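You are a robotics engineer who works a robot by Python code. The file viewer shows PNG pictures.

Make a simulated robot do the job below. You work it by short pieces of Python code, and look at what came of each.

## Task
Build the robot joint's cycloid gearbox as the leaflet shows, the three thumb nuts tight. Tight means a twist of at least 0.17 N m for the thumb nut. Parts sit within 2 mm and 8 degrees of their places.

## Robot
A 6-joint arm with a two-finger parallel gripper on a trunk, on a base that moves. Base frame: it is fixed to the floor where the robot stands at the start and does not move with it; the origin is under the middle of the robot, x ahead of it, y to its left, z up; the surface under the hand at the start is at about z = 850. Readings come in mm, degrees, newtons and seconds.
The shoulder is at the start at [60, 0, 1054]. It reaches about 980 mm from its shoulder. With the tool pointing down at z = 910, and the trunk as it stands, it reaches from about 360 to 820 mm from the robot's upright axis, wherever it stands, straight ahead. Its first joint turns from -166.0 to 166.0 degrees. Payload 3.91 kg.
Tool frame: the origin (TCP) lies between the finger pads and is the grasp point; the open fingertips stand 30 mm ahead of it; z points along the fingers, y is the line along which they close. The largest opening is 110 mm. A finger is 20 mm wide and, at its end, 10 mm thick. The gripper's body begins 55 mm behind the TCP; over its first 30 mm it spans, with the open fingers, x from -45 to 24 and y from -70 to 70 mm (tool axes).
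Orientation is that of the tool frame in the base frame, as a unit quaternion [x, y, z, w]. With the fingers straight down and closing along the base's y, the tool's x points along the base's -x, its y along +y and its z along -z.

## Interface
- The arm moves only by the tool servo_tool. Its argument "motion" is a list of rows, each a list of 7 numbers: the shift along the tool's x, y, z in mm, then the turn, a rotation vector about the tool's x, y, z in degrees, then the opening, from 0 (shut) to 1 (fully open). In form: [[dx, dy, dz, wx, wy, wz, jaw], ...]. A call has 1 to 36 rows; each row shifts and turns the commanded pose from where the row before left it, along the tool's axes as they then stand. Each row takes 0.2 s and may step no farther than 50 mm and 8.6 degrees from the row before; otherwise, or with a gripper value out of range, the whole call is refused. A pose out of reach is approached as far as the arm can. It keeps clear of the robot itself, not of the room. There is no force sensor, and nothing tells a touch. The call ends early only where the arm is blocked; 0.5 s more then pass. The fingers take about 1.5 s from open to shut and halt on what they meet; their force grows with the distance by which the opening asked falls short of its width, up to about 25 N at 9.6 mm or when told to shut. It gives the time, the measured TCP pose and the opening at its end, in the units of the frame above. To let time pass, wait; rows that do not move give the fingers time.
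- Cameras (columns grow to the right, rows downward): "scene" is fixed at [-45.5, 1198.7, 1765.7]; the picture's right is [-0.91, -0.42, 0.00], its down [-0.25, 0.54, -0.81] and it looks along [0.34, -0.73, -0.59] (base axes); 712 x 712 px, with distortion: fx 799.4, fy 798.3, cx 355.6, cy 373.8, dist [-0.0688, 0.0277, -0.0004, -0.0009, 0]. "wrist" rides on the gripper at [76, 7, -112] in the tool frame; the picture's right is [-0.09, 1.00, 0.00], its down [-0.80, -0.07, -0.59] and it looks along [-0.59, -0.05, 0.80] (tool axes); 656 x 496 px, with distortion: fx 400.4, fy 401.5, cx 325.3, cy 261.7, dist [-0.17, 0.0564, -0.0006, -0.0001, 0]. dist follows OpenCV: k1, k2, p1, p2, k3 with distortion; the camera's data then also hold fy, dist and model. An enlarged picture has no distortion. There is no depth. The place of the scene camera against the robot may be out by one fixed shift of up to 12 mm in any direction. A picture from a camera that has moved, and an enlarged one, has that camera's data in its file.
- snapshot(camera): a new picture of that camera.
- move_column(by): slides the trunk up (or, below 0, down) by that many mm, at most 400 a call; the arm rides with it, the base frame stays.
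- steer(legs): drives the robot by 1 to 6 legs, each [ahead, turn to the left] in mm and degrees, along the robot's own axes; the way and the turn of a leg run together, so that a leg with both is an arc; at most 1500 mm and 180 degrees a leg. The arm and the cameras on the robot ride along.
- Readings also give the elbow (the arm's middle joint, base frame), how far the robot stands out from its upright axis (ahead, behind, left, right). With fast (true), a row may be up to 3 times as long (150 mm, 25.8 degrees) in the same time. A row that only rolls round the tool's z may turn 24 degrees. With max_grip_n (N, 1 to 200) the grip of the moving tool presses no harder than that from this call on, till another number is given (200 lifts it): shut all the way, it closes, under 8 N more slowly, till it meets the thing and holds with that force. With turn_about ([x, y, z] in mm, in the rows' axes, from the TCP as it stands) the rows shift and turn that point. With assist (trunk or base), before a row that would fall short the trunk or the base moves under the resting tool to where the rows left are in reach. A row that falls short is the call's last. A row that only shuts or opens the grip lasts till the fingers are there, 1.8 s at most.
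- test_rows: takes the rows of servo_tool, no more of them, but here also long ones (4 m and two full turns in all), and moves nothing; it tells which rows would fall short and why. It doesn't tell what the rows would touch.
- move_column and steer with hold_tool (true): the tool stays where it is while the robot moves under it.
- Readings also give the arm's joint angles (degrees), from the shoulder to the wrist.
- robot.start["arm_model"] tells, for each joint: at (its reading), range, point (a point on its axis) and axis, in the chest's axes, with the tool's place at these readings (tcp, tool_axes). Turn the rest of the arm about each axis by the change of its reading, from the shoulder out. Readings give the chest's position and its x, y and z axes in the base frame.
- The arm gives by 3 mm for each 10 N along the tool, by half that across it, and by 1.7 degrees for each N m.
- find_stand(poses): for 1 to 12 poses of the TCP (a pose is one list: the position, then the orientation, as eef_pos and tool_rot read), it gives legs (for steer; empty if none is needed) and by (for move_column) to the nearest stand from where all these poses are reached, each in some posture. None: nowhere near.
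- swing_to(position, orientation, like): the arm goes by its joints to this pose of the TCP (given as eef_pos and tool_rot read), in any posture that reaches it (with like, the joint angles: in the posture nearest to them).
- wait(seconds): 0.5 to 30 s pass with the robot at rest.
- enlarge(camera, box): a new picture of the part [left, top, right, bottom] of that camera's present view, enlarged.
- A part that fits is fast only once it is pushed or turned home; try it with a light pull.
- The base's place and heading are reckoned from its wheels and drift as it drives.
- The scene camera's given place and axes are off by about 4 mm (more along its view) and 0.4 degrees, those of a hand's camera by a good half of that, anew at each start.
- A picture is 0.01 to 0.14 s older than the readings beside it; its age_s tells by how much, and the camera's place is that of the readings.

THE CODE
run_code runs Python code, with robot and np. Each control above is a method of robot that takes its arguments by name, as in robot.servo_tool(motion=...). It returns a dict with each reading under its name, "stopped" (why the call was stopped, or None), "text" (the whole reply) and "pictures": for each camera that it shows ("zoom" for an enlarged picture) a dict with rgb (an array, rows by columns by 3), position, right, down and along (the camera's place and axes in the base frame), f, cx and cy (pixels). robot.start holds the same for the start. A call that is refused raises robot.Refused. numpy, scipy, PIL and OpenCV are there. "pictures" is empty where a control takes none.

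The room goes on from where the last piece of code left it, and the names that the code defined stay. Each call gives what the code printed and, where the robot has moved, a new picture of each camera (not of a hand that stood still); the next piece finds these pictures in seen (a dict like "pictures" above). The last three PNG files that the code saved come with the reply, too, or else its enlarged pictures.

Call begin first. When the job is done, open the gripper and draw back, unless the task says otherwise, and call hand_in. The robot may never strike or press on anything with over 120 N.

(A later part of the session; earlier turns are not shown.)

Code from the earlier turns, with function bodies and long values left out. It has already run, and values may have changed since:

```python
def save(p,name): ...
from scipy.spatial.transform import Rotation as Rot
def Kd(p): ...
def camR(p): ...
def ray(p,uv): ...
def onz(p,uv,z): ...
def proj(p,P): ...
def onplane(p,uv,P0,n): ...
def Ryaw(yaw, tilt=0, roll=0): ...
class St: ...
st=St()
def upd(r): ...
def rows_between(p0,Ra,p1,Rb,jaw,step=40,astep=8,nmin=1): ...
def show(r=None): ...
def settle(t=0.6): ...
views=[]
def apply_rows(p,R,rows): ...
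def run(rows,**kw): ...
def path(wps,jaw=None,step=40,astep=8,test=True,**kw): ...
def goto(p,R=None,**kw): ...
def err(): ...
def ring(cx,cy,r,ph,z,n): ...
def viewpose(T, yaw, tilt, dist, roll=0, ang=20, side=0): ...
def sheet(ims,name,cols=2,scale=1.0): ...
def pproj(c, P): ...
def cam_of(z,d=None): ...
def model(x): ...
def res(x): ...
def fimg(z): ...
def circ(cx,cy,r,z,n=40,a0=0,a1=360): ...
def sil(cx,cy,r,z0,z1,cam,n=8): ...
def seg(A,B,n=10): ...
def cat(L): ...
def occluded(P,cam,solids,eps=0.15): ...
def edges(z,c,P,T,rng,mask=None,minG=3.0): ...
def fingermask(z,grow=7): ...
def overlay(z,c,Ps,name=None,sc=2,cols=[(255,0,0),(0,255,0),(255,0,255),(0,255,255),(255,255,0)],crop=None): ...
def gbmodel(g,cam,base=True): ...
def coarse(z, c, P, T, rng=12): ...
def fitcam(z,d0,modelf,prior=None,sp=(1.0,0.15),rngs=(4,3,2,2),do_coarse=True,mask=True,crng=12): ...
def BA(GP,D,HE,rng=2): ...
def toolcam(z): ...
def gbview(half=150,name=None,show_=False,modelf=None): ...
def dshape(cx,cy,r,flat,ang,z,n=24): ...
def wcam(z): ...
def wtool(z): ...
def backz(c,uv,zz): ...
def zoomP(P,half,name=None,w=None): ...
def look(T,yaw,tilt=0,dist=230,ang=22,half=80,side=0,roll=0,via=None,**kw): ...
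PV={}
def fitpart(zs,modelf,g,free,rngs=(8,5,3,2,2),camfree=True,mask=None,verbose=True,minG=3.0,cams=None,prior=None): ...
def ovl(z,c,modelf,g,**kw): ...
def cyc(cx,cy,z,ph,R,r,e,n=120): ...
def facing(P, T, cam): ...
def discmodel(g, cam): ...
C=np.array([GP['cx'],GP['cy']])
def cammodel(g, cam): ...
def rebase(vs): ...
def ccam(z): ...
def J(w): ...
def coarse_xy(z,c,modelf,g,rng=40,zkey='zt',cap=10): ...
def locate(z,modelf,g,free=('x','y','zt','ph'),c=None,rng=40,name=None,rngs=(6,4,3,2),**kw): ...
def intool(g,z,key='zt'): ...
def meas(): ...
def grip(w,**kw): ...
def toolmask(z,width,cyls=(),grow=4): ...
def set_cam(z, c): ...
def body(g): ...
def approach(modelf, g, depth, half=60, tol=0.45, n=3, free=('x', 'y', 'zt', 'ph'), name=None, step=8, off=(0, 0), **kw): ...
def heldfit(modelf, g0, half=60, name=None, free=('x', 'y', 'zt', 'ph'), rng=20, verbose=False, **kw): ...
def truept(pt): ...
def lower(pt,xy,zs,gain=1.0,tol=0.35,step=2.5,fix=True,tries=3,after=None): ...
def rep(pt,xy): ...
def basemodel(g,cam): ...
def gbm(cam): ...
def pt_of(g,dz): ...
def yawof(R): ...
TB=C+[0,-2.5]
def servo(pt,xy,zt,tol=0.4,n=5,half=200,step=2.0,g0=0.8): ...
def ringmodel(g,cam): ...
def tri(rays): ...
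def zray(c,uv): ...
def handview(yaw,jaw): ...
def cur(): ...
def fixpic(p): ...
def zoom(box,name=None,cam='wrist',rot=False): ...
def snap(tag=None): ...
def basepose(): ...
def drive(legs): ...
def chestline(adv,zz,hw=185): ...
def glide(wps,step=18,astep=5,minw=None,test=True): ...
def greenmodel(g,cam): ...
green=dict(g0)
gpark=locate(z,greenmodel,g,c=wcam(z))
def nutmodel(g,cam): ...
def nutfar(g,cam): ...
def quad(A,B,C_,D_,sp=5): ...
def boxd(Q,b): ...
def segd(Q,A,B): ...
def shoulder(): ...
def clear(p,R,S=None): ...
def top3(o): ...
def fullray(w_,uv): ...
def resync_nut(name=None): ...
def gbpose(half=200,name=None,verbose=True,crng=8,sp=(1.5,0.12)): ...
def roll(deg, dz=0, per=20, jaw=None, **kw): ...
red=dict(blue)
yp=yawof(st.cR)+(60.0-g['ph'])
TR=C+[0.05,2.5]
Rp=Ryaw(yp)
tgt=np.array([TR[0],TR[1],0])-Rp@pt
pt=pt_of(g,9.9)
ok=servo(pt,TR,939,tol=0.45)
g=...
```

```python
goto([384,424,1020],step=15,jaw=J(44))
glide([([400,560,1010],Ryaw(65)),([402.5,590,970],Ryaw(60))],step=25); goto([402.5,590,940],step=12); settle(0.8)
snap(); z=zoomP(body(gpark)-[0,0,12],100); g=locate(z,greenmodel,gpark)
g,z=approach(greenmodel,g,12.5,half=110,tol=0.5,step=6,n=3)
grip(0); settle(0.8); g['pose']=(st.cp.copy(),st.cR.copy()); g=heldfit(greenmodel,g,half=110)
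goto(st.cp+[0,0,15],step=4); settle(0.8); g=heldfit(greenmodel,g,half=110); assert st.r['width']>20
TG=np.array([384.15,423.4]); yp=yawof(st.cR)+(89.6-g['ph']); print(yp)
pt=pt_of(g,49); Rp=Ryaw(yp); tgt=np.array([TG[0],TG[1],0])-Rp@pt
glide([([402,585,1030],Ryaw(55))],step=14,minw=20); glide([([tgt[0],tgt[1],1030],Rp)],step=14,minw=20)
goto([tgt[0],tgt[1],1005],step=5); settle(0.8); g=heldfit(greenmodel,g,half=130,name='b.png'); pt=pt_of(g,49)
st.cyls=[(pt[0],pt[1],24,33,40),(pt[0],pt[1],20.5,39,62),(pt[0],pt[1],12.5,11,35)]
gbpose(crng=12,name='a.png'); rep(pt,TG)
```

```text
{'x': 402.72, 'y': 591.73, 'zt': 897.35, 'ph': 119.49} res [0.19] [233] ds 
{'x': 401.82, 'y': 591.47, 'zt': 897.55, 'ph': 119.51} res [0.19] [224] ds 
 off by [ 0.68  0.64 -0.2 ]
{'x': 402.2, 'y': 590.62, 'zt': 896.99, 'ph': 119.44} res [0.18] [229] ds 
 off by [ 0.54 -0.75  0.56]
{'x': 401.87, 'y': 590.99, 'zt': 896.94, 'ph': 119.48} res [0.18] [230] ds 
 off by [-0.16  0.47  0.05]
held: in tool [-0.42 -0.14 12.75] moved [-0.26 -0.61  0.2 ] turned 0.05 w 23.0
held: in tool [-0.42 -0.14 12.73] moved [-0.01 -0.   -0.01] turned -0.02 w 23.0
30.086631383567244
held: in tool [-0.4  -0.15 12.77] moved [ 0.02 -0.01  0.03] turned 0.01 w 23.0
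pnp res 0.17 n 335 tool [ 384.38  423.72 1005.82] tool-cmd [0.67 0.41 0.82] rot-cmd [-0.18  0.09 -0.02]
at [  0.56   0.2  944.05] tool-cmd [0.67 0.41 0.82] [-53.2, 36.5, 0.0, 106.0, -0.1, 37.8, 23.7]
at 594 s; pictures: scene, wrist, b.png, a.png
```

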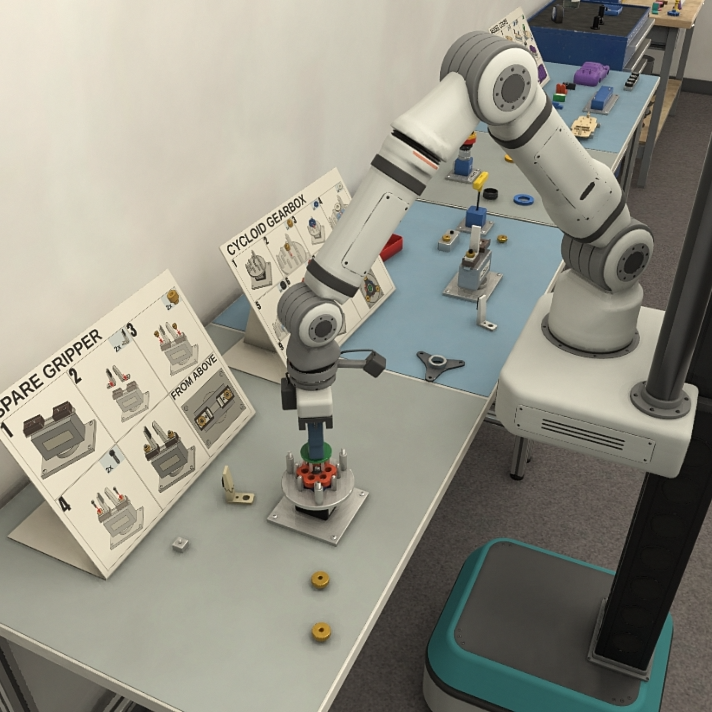

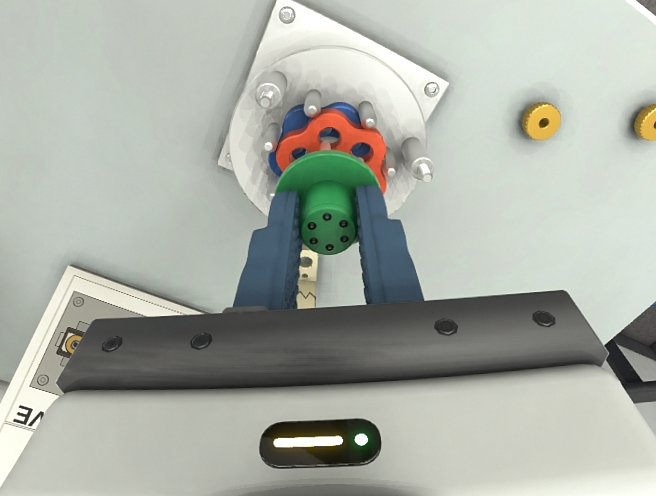

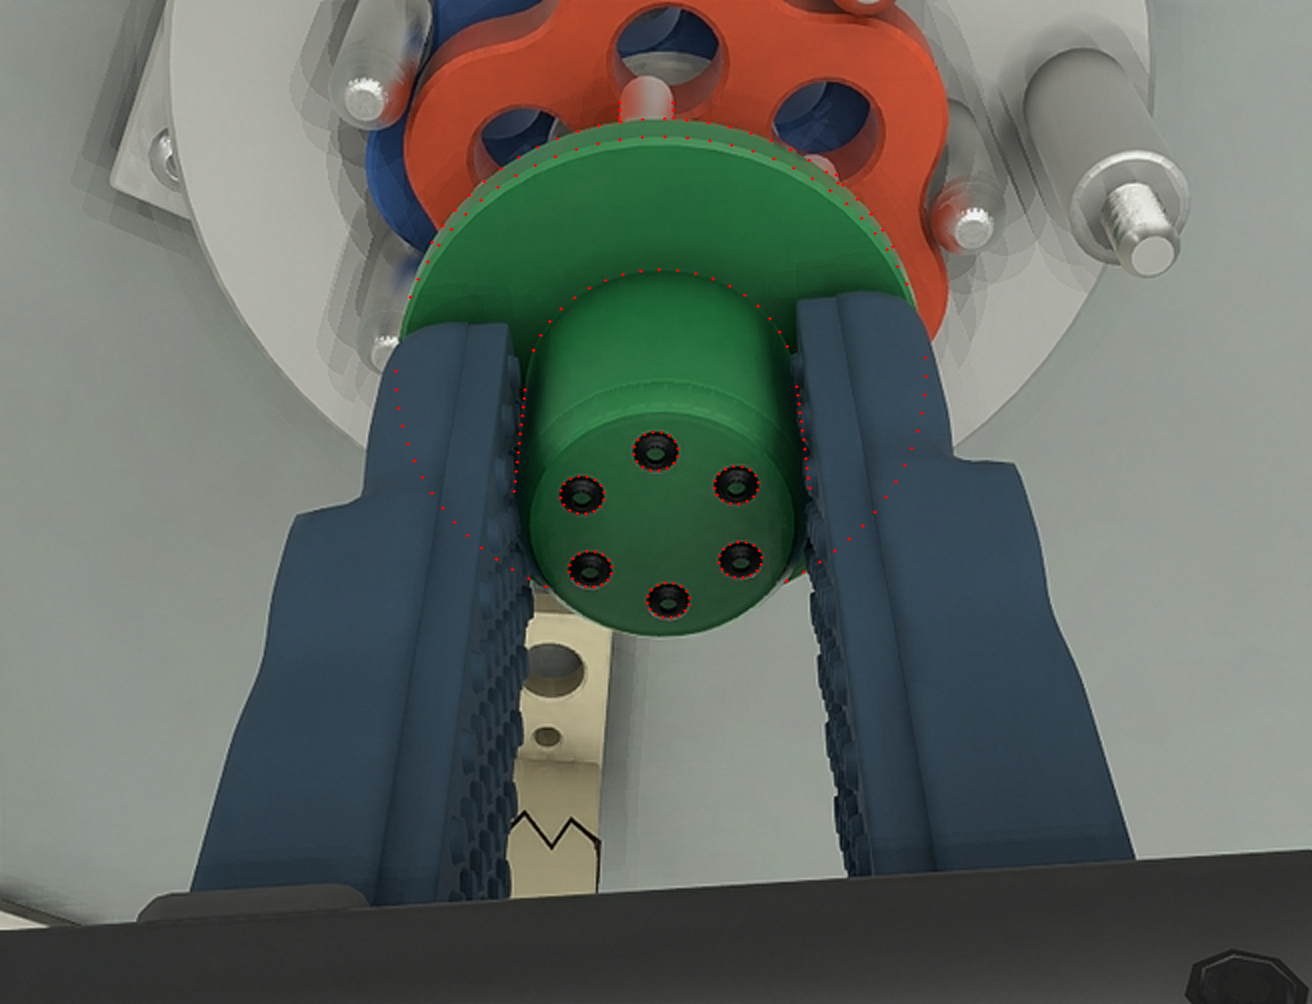

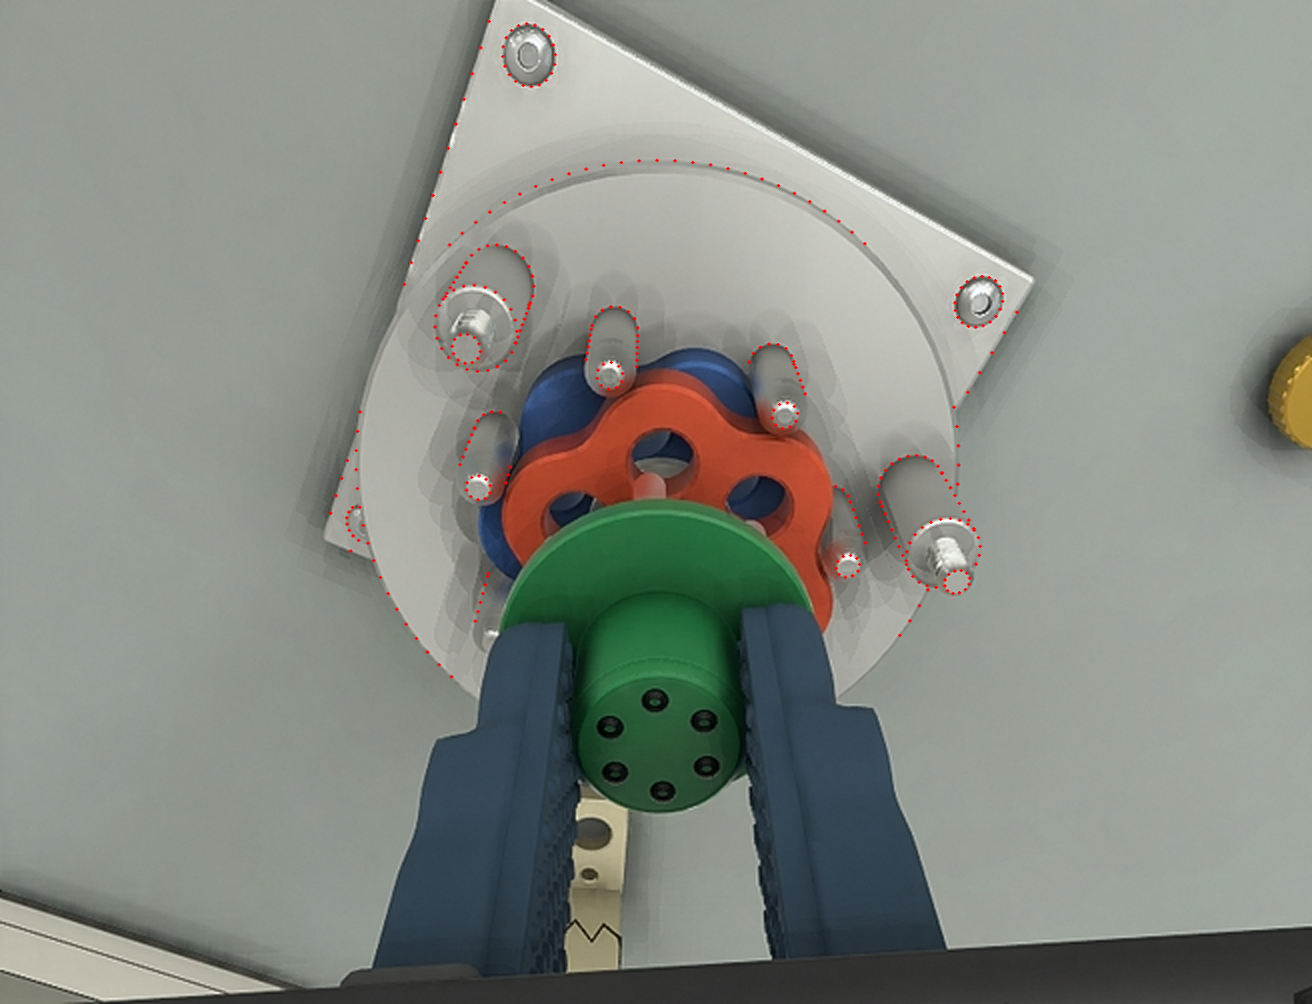

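```python
def push(pt,xy,steps,limit=1.9,gain=0.4,after=None,off0=None):
    off0=(st.tp-st.cp)[2] if off0 is None else off0
    for dz in steps:
        e=np.clip((np.array(xy)-truept(pt)[:2])*gain,-0.4,0.4)
        goto(st.cp+[e[0],e[1],-dz],step=1); settle(0.5); gbpose(verbose=False); rep(pt,xy)
        if after: after()
        if (st.tp-st.cp)[2]>off0+limit: print('resisted'); return False
    return True
def hg():
    global g
    g=heldfit(greenmodel,g,half=130,name='b.png',rng=0)
ok=servo(pt,TG+[0,0.2],936.5,tol=0.5,n=4)
ok=push(pt,TG,(3,3,4,3.5),after=hg,off0=1.1)
if ok: ok=push(pt,TG,(2,2,2,2),after=hg,off0=1.1)
```

```text
at [  0.51  -0.6  937.08] tool-cmd [ 1.07 -0.2   1.41] [-53.2, 37.1, 0.0, 106.1, -0.1, 36.9, 23.6]
at [  0.19   0.46 936.65] tool-cmd [1.02 0.55 1.38] [-53.3, 37.2, 0.0, 106.0, -0.1, 37.0, 23.7]
at [ -0.15  -0.74 936.25] tool-cmd [ 0.79 -0.42  1.09] [-53.2, 37.2, 0.0, 106.3, -0.1, 36.8, 23.7]
at [ -0.15  -0.78 936.21] tool-cmd [ 0.71 -0.86  0.88] [-53.2, 37.2, 0.0, 106.3, -0.1, 36.8, 23.7]
at [  0.89  -0.06 933.48] tool-cmd [ 1.67 -0.56  1.14] [-53.2, 37.6, 0.0, 106.1, -0.1, 36.6, 23.6]
held: in tool [-0.4  -0.14 12.74] moved [ 0.    0.01 -0.03] turned 0.08 w 23.0
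at [  0.15  -0.62 930.68] tool-cmd [ 1.31 -1.15  1.35] [-53.2, 37.8, 0.0, 106.3, -0.1, 36.2, 23.7]
held: in tool [-0.4  -0.14 12.74] moved [-0. -0. -0.] turned -0.02 w 23.0
at [  0.28  -0.35 926.79] tool-cmd [ 1.51 -1.14  1.45] [-53.2, 38.2, 0.0, 106.2, -0.1, 35.8, 23.7]
held: in tool [-0.39 -0.15 12.72] moved [ 0.01 -0.   -0.02] turned 0.05 w 23.0
at [  0.56  -0.04 922.87] tool-cmd [ 1.89 -0.97  1.03] [-53.2, 38.7, 0.0, 106.2, -0.1, 35.4, 23.7]
held: in tool [-0.4  -0.15 12.74] moved [-0.02  0.    0.02] turned 0.06 w 23.0
at [ -0.11  -0.22 920.91] tool-cmd [ 1.43 -1.17  1.07] [-53.2, 38.8, 0.0, 106.3, -0.1, 35.1, 23.7]
held: in tool [-0.4  -0.15 12.74] moved [ 0.01 -0.   -0.  ] turned -0.07 w 23.0
at [ -0.    -0.17 919.49] tool-cmd [ 1.51 -1.19  1.65] [-53.2, 39.0, 0.0, 106.3, -0.1, 35.0, 23.7]
held: in tool [-0.4  -0.15 12.76] moved [-0.    0.    0.02] turned 0.05 w 23.0
at [  0.21   0.05 916.83] tool-cmd [ 1.72 -1.05  0.99] [-53.2, 39.3, 0.0, 106.2, -0.1, 34.7, 23.7]
held: in tool [-0.38 -0.15 12.73] moved [ 0.02 -0.   -0.03] turned -0.03 w 23.0
at [  0.08   0.05 914.32] tool-cmd [ 1.68 -1.02  0.48] [-53.3, 39.6, 0.0, 106.2, -0.1, 34.4, 23.7]
held: in tool [-0.4  -0.15 12.76] moved [-0.02 -0.    0.03] turned 0.03 w 23.0
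at 610 s; pictures: scene, wrist, b.png
```

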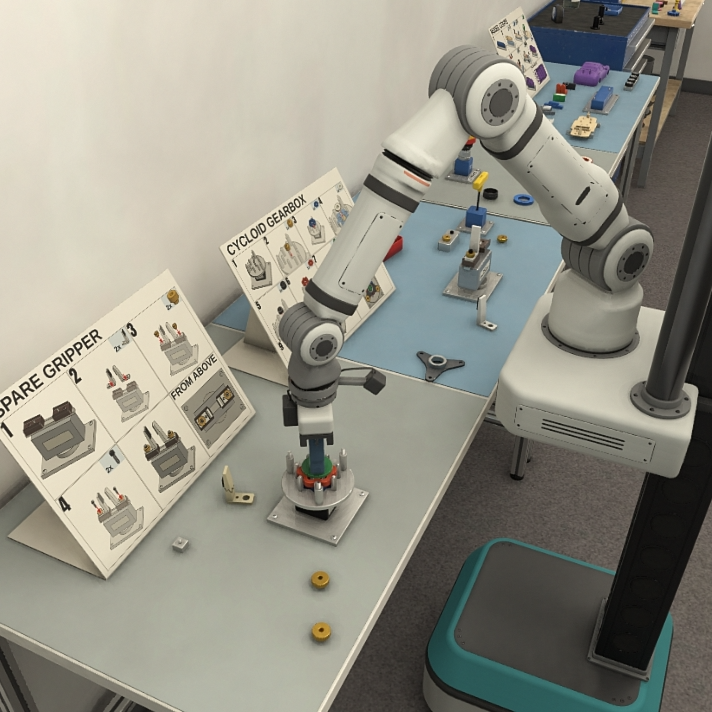

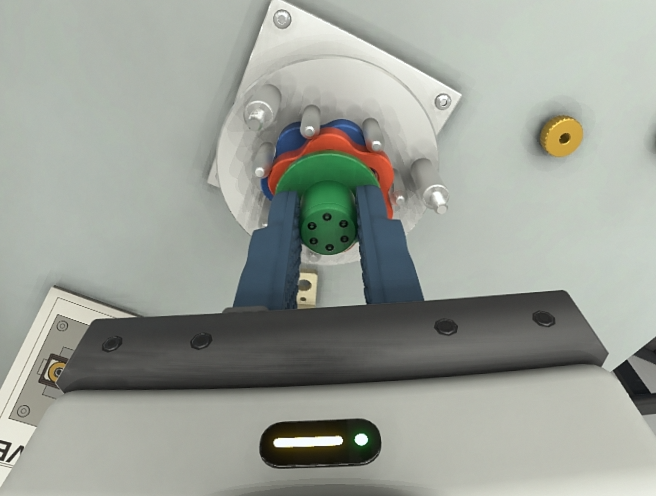

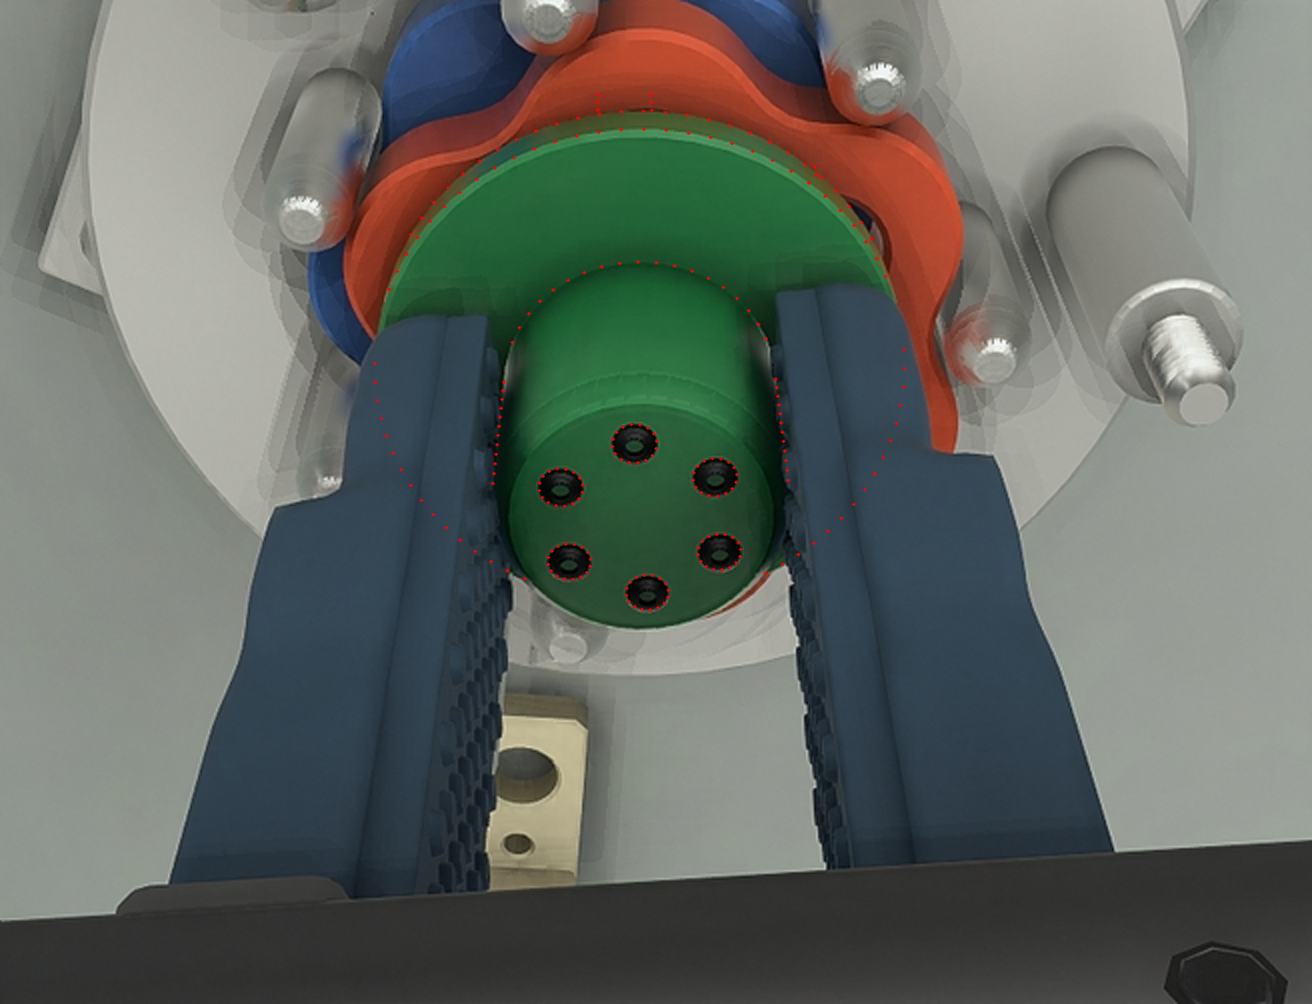

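```python
push(pt,TG,(1.5,1.2,1.0),after=hg,off0=1.1,limit=1.3)
goto(st.cp+[0,0,1],step=1); grip(40); settle(0.8); st.cyls=[]
goto(st.cp+[0,0,30],step=6); grip(90); settle(0.6)
st.stack=[(TB[0],TB[1],30,910,921),(TR[0],TR[1],30,924,935),(C[0],C[1],23.5,934,940),(C[0],C[1],12,934,962)]
z,c=gbpose()
g=dict(green); g.update(x=TG[0],y=TG[1],zt=961.7,ph=29.6)
z=zoomP([C[0],C[1],945],125); gg=locate(z,greenmodel,g,c=wcam(z),rng=0,name='a.png'); print(gg['x']-C[0],gg['y']-C[1])
```

```text
at [  0.15   0.14 912.96] tool-cmd [ 1.77 -0.91  0.62] [-53.2, 39.7, 0.0, 106.2, -0.1, 34.3, 23.7]
held: in tool [-0.4  -0.14 12.75] moved [ 0.    0.01 -0.  ] turned 0.03 w 23.0
at [ -0.36   0.39 912.06] tool-cmd [ 1.3  -0.62  0.92] [-53.3, 39.8, 0.0, 106.2, -0.1, 34.2, 23.8]
held: in tool [-0.4  -0.14 12.73] moved [ 0.01 -0.   -0.02] turned -0.03 w 23.0
at [ -0.36   0.4  912.02] tool-cmd [ 1.17 -0.45  1.88] [-53.3, 39.9, 0.0, 106.2, -0.1, 34.2, 23.7]
held: in tool [-0.38 -0.14 12.75] moved [0.01 0.   0.01] turned 0.01 w 23.0
pnp res 0.19 n 420 tool [ 384.49  422.76 1003.21] tool-cmd [ 2.21 -1.6   0.3 ] rot-cmd [-0.17  0.11 -0.02]
{'x': 384.55, 'y': 423.6, 'zt': 961.17, 'ph': 29.78} res [0.13] [237] ds 
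0.5696236976411342 0.37368190705524285
at 618 s; pictures: scene, wrist, b.png, a.png
```

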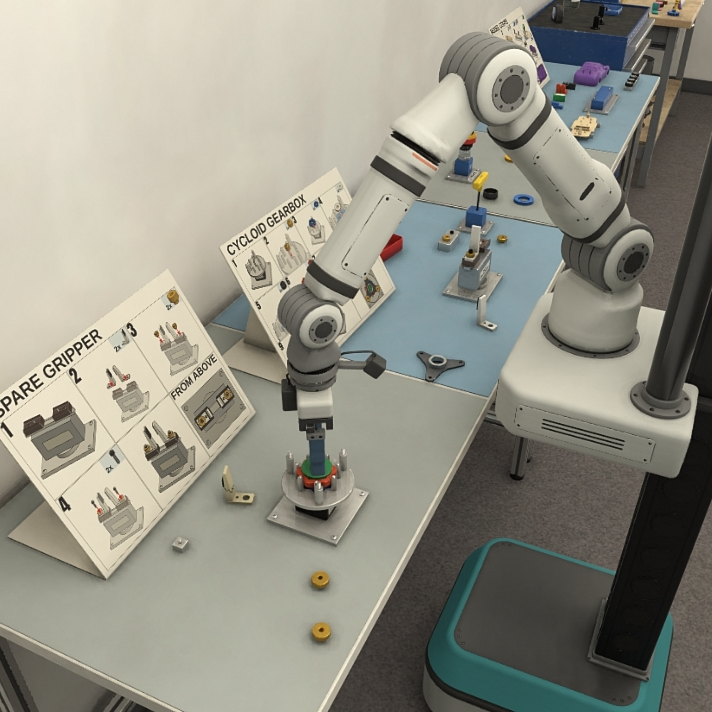

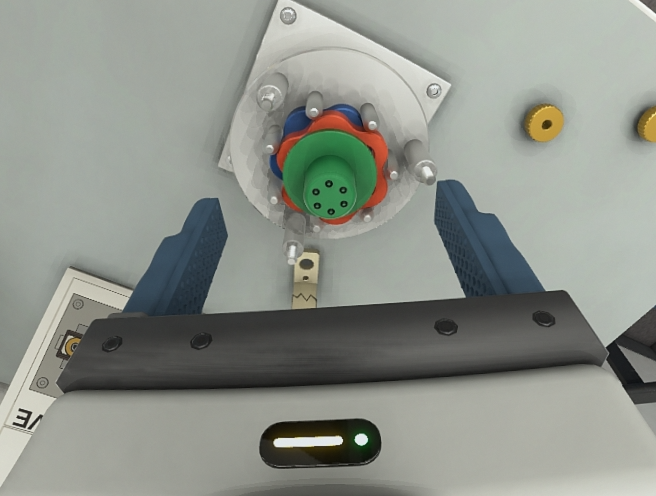

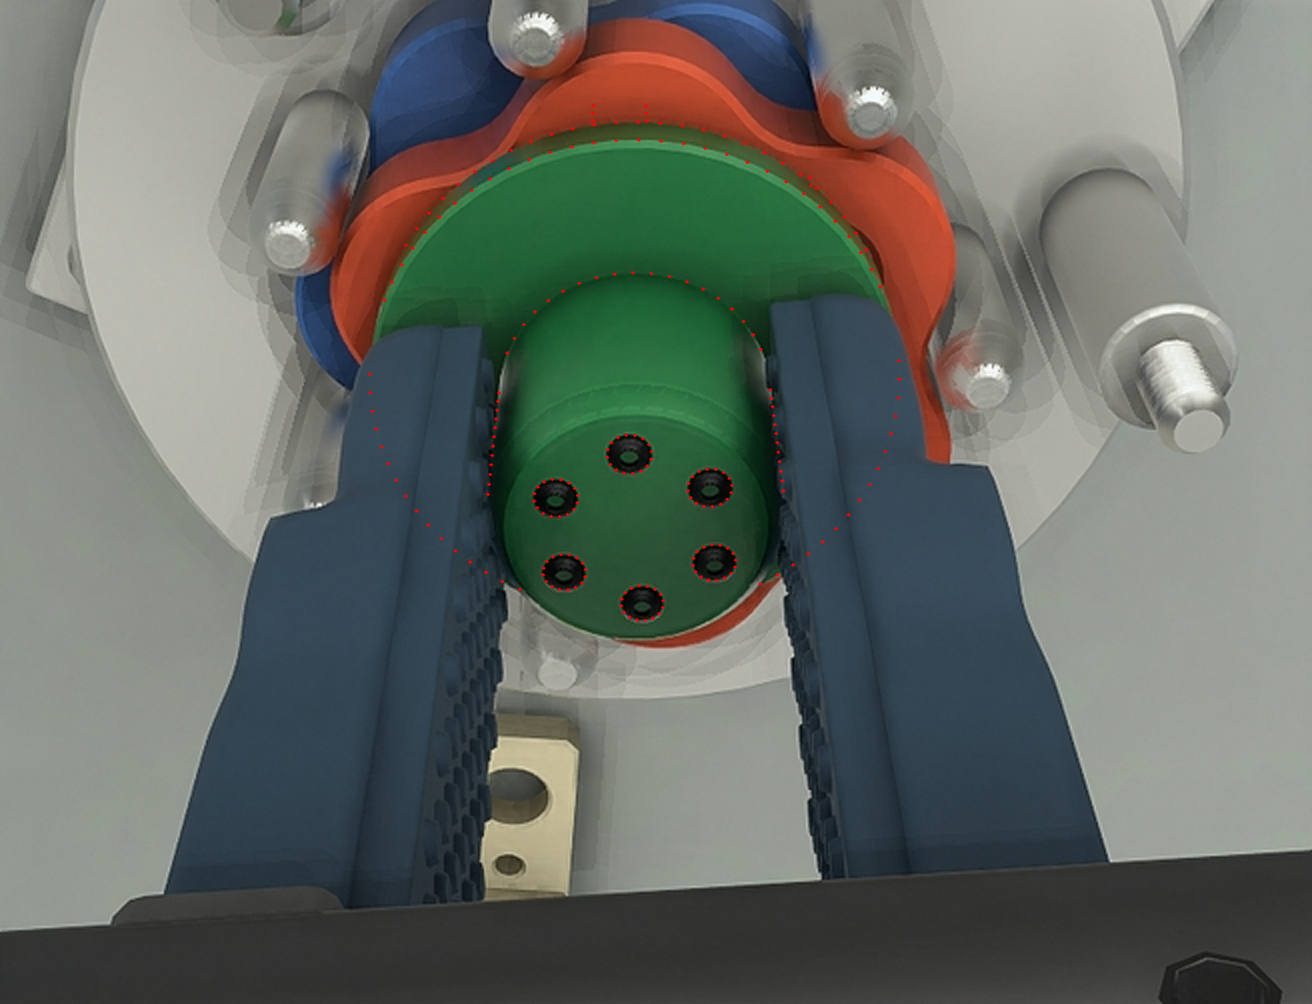

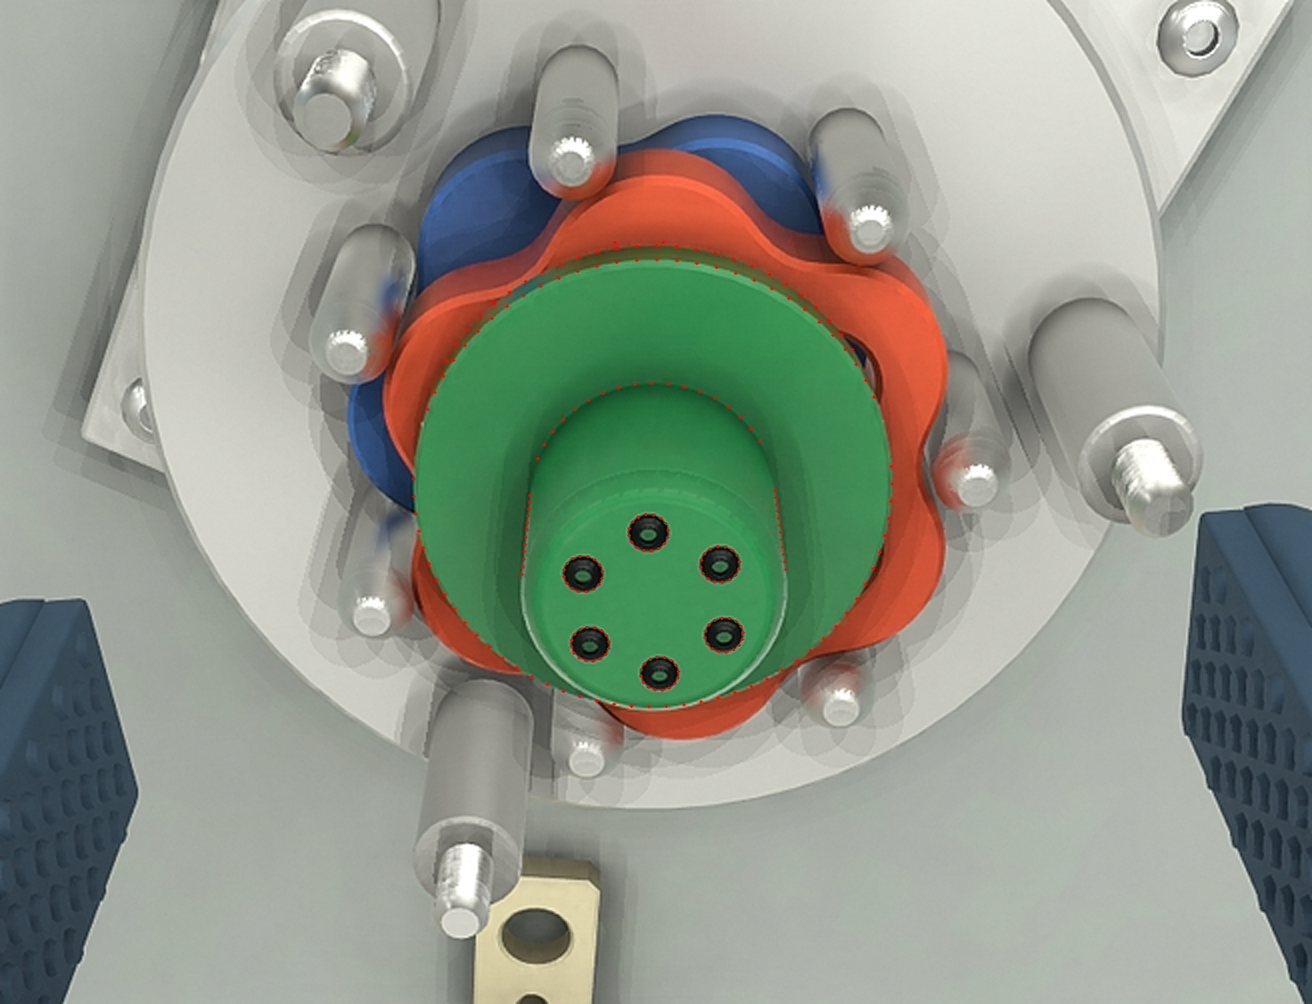

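```python
vz=PV['cover']; vc=[wcam(z) for z in vz]
top=tri([zray(c,uv) for c,uv in zip(vc,[(341.5,237),(1015.5-656,252)])]); print('top',top)
hs=[tri([zray(c,uv) for c,uv in zip(vc,uvs)]) for uvs in ([(227,74),(993-656,48)],[(519,208),(1172-656,298)],[(274,392),(875-656,333)])]
for h in hs: d=h-top; print(h,np.hypot(*d[:2]),np.degrees(np.arctan2(d[1],d[0])))
c=vc[0]; print('ro',np.linalg.norm(np.subtract(*backz(c,[(273,237),(410,237)],top[2])))/2,'ri',np.linalg.norm(np.subtract(*backz(c,[(293,237),(389,237)],top[2])))/2,'rh',np.linalg.norm(np.subtract(*backz(c,[(211,74),(243,74)],hs[0][2])))/2)
def covermodel(g,cam):
    x,y,zt=g['x'],g['y'],g['zt']; L=[];V=[]; zp=zt-g['hb']
    o=circ(x,y,g['ro'],zt-0.5,72); L.append(o); V.append(np.abs(facing(*o,cam))>0.02)
    o=circ(x,y,g['ri'],zt-g['ci'],60); L.append(o); V.append(np.ones(60,bool))
    for a,b,_ in ring(x,y,47,g['ph'],0,3):
        o=circ(a,b,g['rh'],zp-g['c2'],24); L.append(o); V.append(np.ones(24,bool))
        o=circ(a,b,g['rh']+g['c2'],zp,24); L.append(o); V.append(np.ones(24,bool))
    P,T=cat(L); return P,T,np.concatenate(V)
d=hs[1]-top
g0=dict(x=top[0],y=top[1],zt=top[2],ph=np.degrees(np.arctan2(d[1],d[0])),hb=top[2]-np.mean([h[2] for h in hs]),ro=17.5,ri=12.4,ci=0.8,rh=3.4,c2=0.7)
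gs=[]
for z,c in zip(vz,vc):
    g=locate(z,covermodel,g0,c=c,rng=10,rngs=(5,3,2),free=('x','y','zt','ph','ro','ri','hb'),minG=2); gs.append(locate(z,covermodel,g,c=c,rng=0,rngs=(2,1.5),free=('x','y','zt','ph','ro','ri','hb','rh','c2'),minG=2))
sheet([ovl(z,c,covermodel,g,sc=2,crop=(170,0,570,440)) for z,c,g in zip(vz,vc,gs)],'a.png')
```

```text
top [348.12 -17.05 863.69]
[309.03 -42.77 855.21] 46.78788137440815 -146.6542872694698
[345.58  29.28 854.91] 46.399063852897925 93.12852635380119
[390.08 -38.16 853.9 ] 46.97561283168613 -26.703816297321893
ro 17.38988327857324 ri 12.185820260610102 rh 3.9267872769526173
{'x': 348.56, 'y': -17.43, 'zt': 864.04, 'ph': 93.2, 'ro': 17.48, 'ri': 12.46, 'hb': 9.93} res [0.09] [267] ds 
{'x': 348.56, 'y': -17.42, 'zt': 864.04, 'ph': 93.19, 'ro': 17.48, 'ri': 12.46, 'hb': 9.85, 'rh': 3.38, 'c2': 0.71} res [0.09] [261] ds 
{'x': 348.76, 'y': -16.59, 'zt': 863.18, 'ph': 93.07, 'ro': 17.44, 'ri': 12.54, 'hb': 9.86} res [0.15] [269] ds 
{'x': 348.75, 'y': -16.59, 'zt': 863.24, 'ph': 93.07, 'ro': 17.44, 'ri': 12.5, 'hb': 9.87, 'rh': 3.38, 'c2': 0.72} res [0.12] [268] ds
at 618 s; pictures: a.png
```

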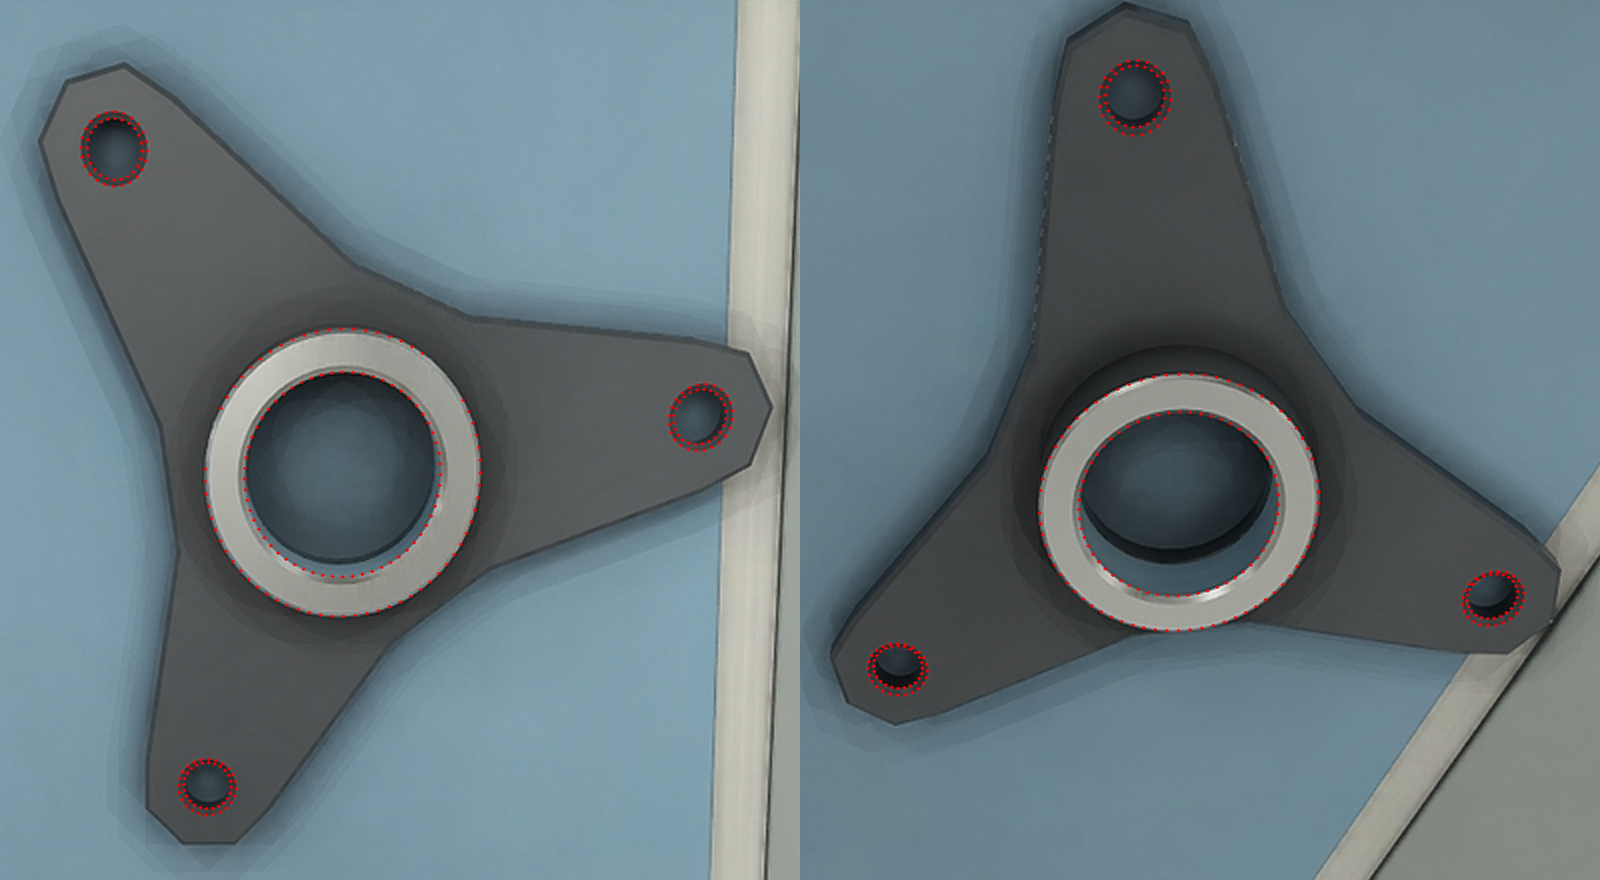

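```python
cover=dict(gs[0]); cover.update(x=348.6,y=-17,zt=863.5,ph=93.15,ro=17.47,ri=12.48,hb=9.87)
goto([384,424,1080],step=20)
drive([[-60,0]]); w=snap(); st.cp,st.cR=wtool(w)
goto([384,423,1020],Ryaw(30),step=15,jaw=1.0); RV=[]
for dr in (-40,40,40,-40):
    roll(dr); settle(0.8); gbpose(crng=24,sp=(4,0.25),verbose=False); RV.append(views[-1])
def recal(RV):
    rv=np.mean([np.degrees(Rot.from_matrix(v['tR']@v['rd'][1].T).as_rotvec()) for v in RV],0); sh=np.mean([v['tp']-v['rd'][0] for v in RV],0); q=np.mean([v['rd'][0] for v in RV],0)
    M=Rot.from_euler('z',rv[2],degrees=True).as_matrix(); sh[2]=0
    st.dM=M@st.dM; st.dt=M@(st.dt-q)+q+sh
    rc=np.mean([np.degrees(Rot.from_matrix(v['tR']@v['cR'].T).as_rotvec()) for v in RV],0); sc=np.mean([v['tp']-v['cp'] for v in RV],0)
    st.cp=st.cp+sc; st.cR=Rot.from_rotvec(np.radians(rc)).as_matrix()@st.cR; print('read',rv,sh,'cmd',rc,sc)
recal(RV)
glide([([400,250,1020],Ryaw(0)),([348.6,-17,950],Ryaw(-26.85))],step=30); goto([348.6,-17,908],step=12,jaw=J(50)); settle(0.8); show()
snap(); z=zoomP(body(cover)-[0,0,8],190); g=locate(z,covermodel,cover,rng=16,name='a.png',minG=2,rngs=(4,3,2,1.5))
```

```text
stopped None
[-51.5, 5.8, 0.4] err (array([ 3.69, -3.17,  0.6 ]), array([-0.08, -0.14, -0.13])) [-49.1, 5.1, 1182.4]
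read [0.01 0.   0.  ] [-0.29 -0.41  0.  ] cmd [ 0.   -0.1   0.04] [ 0.6  -1.29 -0.42]
t 636.4 pos [344.7 -15.5 907.4] yaw -26.96 z [-0.002, 0.0, -1.0] w 50.7 J [3.8, 36.9, 0.0, 138.9, 0.8, 4.3, 22.7] stopped None
{'x': 349.13, 'y': -16.9, 'zt': 863.82, 'ph': 93.11} res [0.12] [273] ds
at 636 s; pictures: scene, wrist, a.png
```

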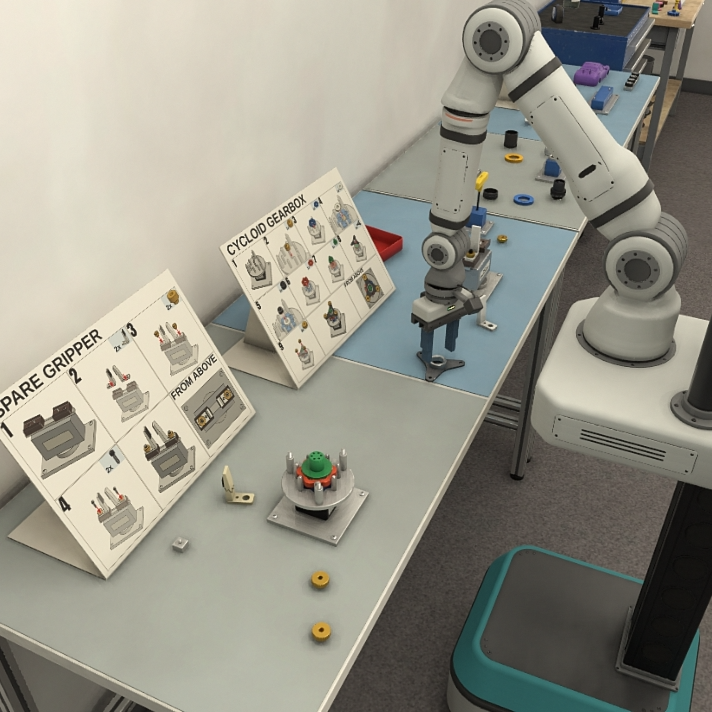

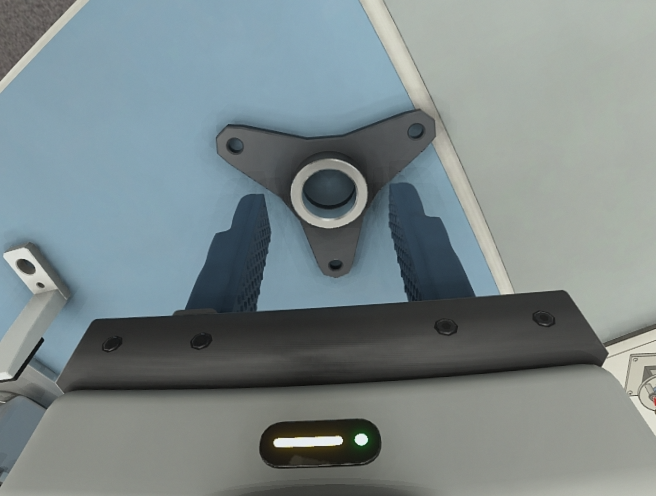

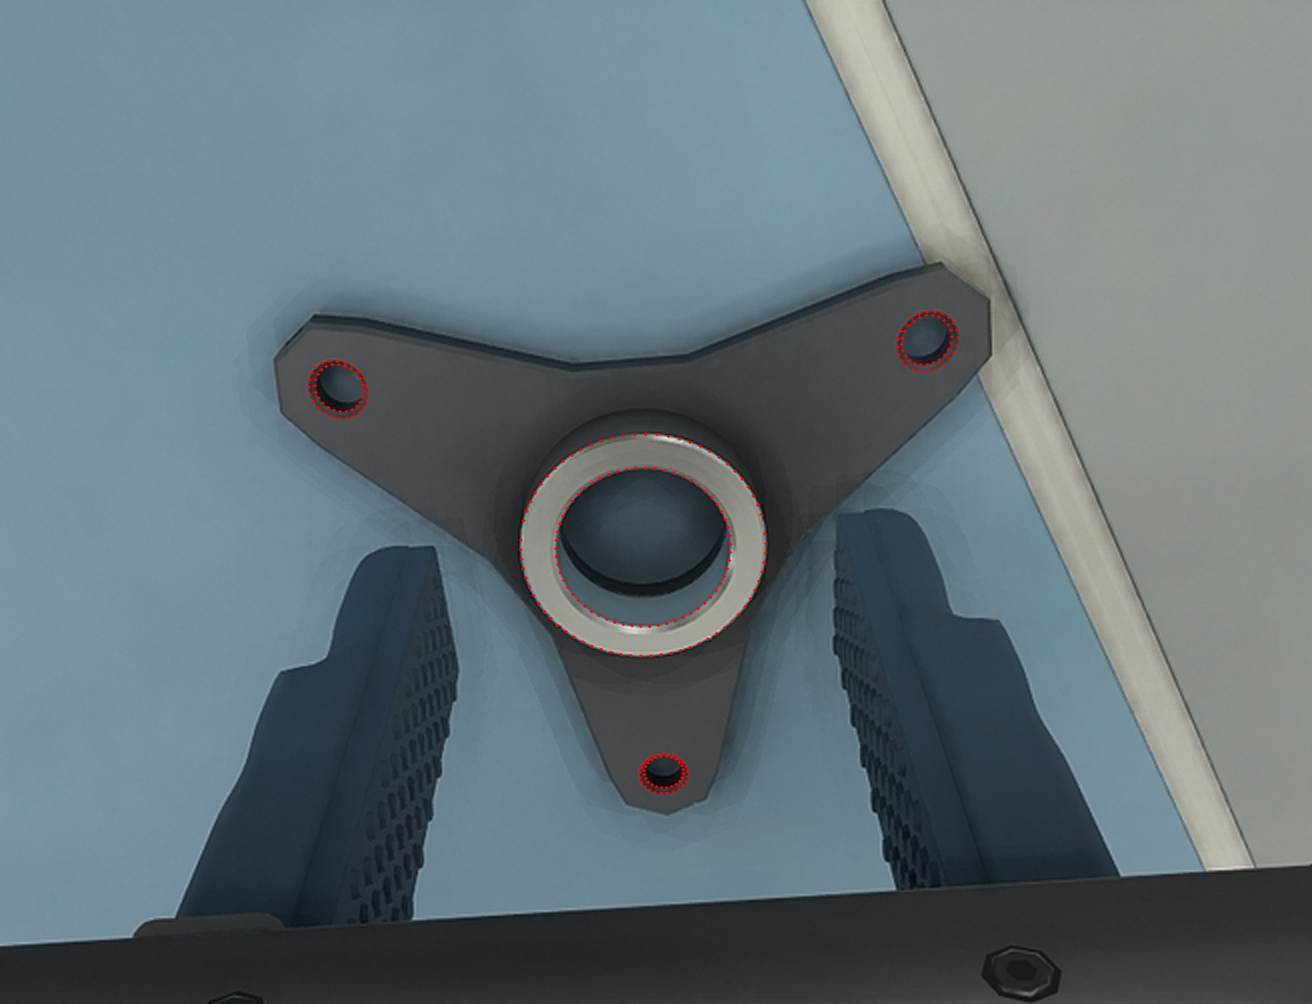

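```python
goto(st.cp+[0,0,150],step=25)
upd(robot.move_column(by=-120)); settle(0.8); st.cp=st.cp+[0,0,-120]; show(); print(err(),st.r['chest position'])
goto([348.6,-17,908],step=8); settle(0.8)
kw=dict(minG=2,rngs=(4,3,2,1.5))
snap(); z=zoomP(body(cover)-[0,0,8],200); g=locate(z,covermodel,g,rng=16,**kw)
g,z=approach(covermodel,g,22.8,half=210,tol=0.5,step=5,n=3,**kw)
grip(0); settle(0.8); g['pose']=(st.cp.copy(),st.cR.copy()); g=heldfit(covermodel,g,half=210,rng=6,**kw)
goto(st.cp+[0,0,15],step=4); settle(1.2); g=heldfit(covermodel,g,half=210,rng=6,name='a.png',**kw); show()
```

```text
t 640.8 pos [346.7 -15.1 938.9] yaw -26.96 z [-0.002, 0.0, -1.0] w 50.7 J [3.7, 11.9, 0.0, 138.2, 0.1, 29.9, 23.5] stopped None
(array([0.81, 0.46, 1.1 ]), array([0.03, 0.11, 0.04])) [-49.6, 5.0, 1063.4]
{'x': 347.77, 'y': -17.03, 'zt': 861.95, 'ph': 93.11} res [0.11] [273] ds 
{'x': 348.32, 'y': -17.25, 'zt': 861.23, 'ph': 93.1} res [0.14] [266] ds 
 off by [-0.59  0.05  0.72]
{'x': 347.51, 'y': -17.02, 'zt': 860.71, 'ph': 93.11} res [0.14] [265] ds 
 off by [ 0.83 -0.16  0.53]
{'x': 348.06, 'y': -16.18, 'zt': 860.52, 'ph': 93.11} res [0.14] [269] ds 
 off by [-0.11  1.    0.18]
held: in tool [-0.02 -0.18 22.77] moved [ 0.09 -1.18 -0.21] turned -0.01 w 34.0
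held: in tool [ 0.01 -0.17 22.75] moved [ 0.03  0.   -0.02] turned -0.02 w 34.0
t 651.3 pos [345.6 -15.5 900.3] yaw -26.96 z [-0.002, 0.0, -1.0] w 34.0 J [3.9, 17.9, 0.0, 139.6, 0.2, 22.6, 23.2] stopped None
at 651 s; pictures: scene, wrist, a.png
```

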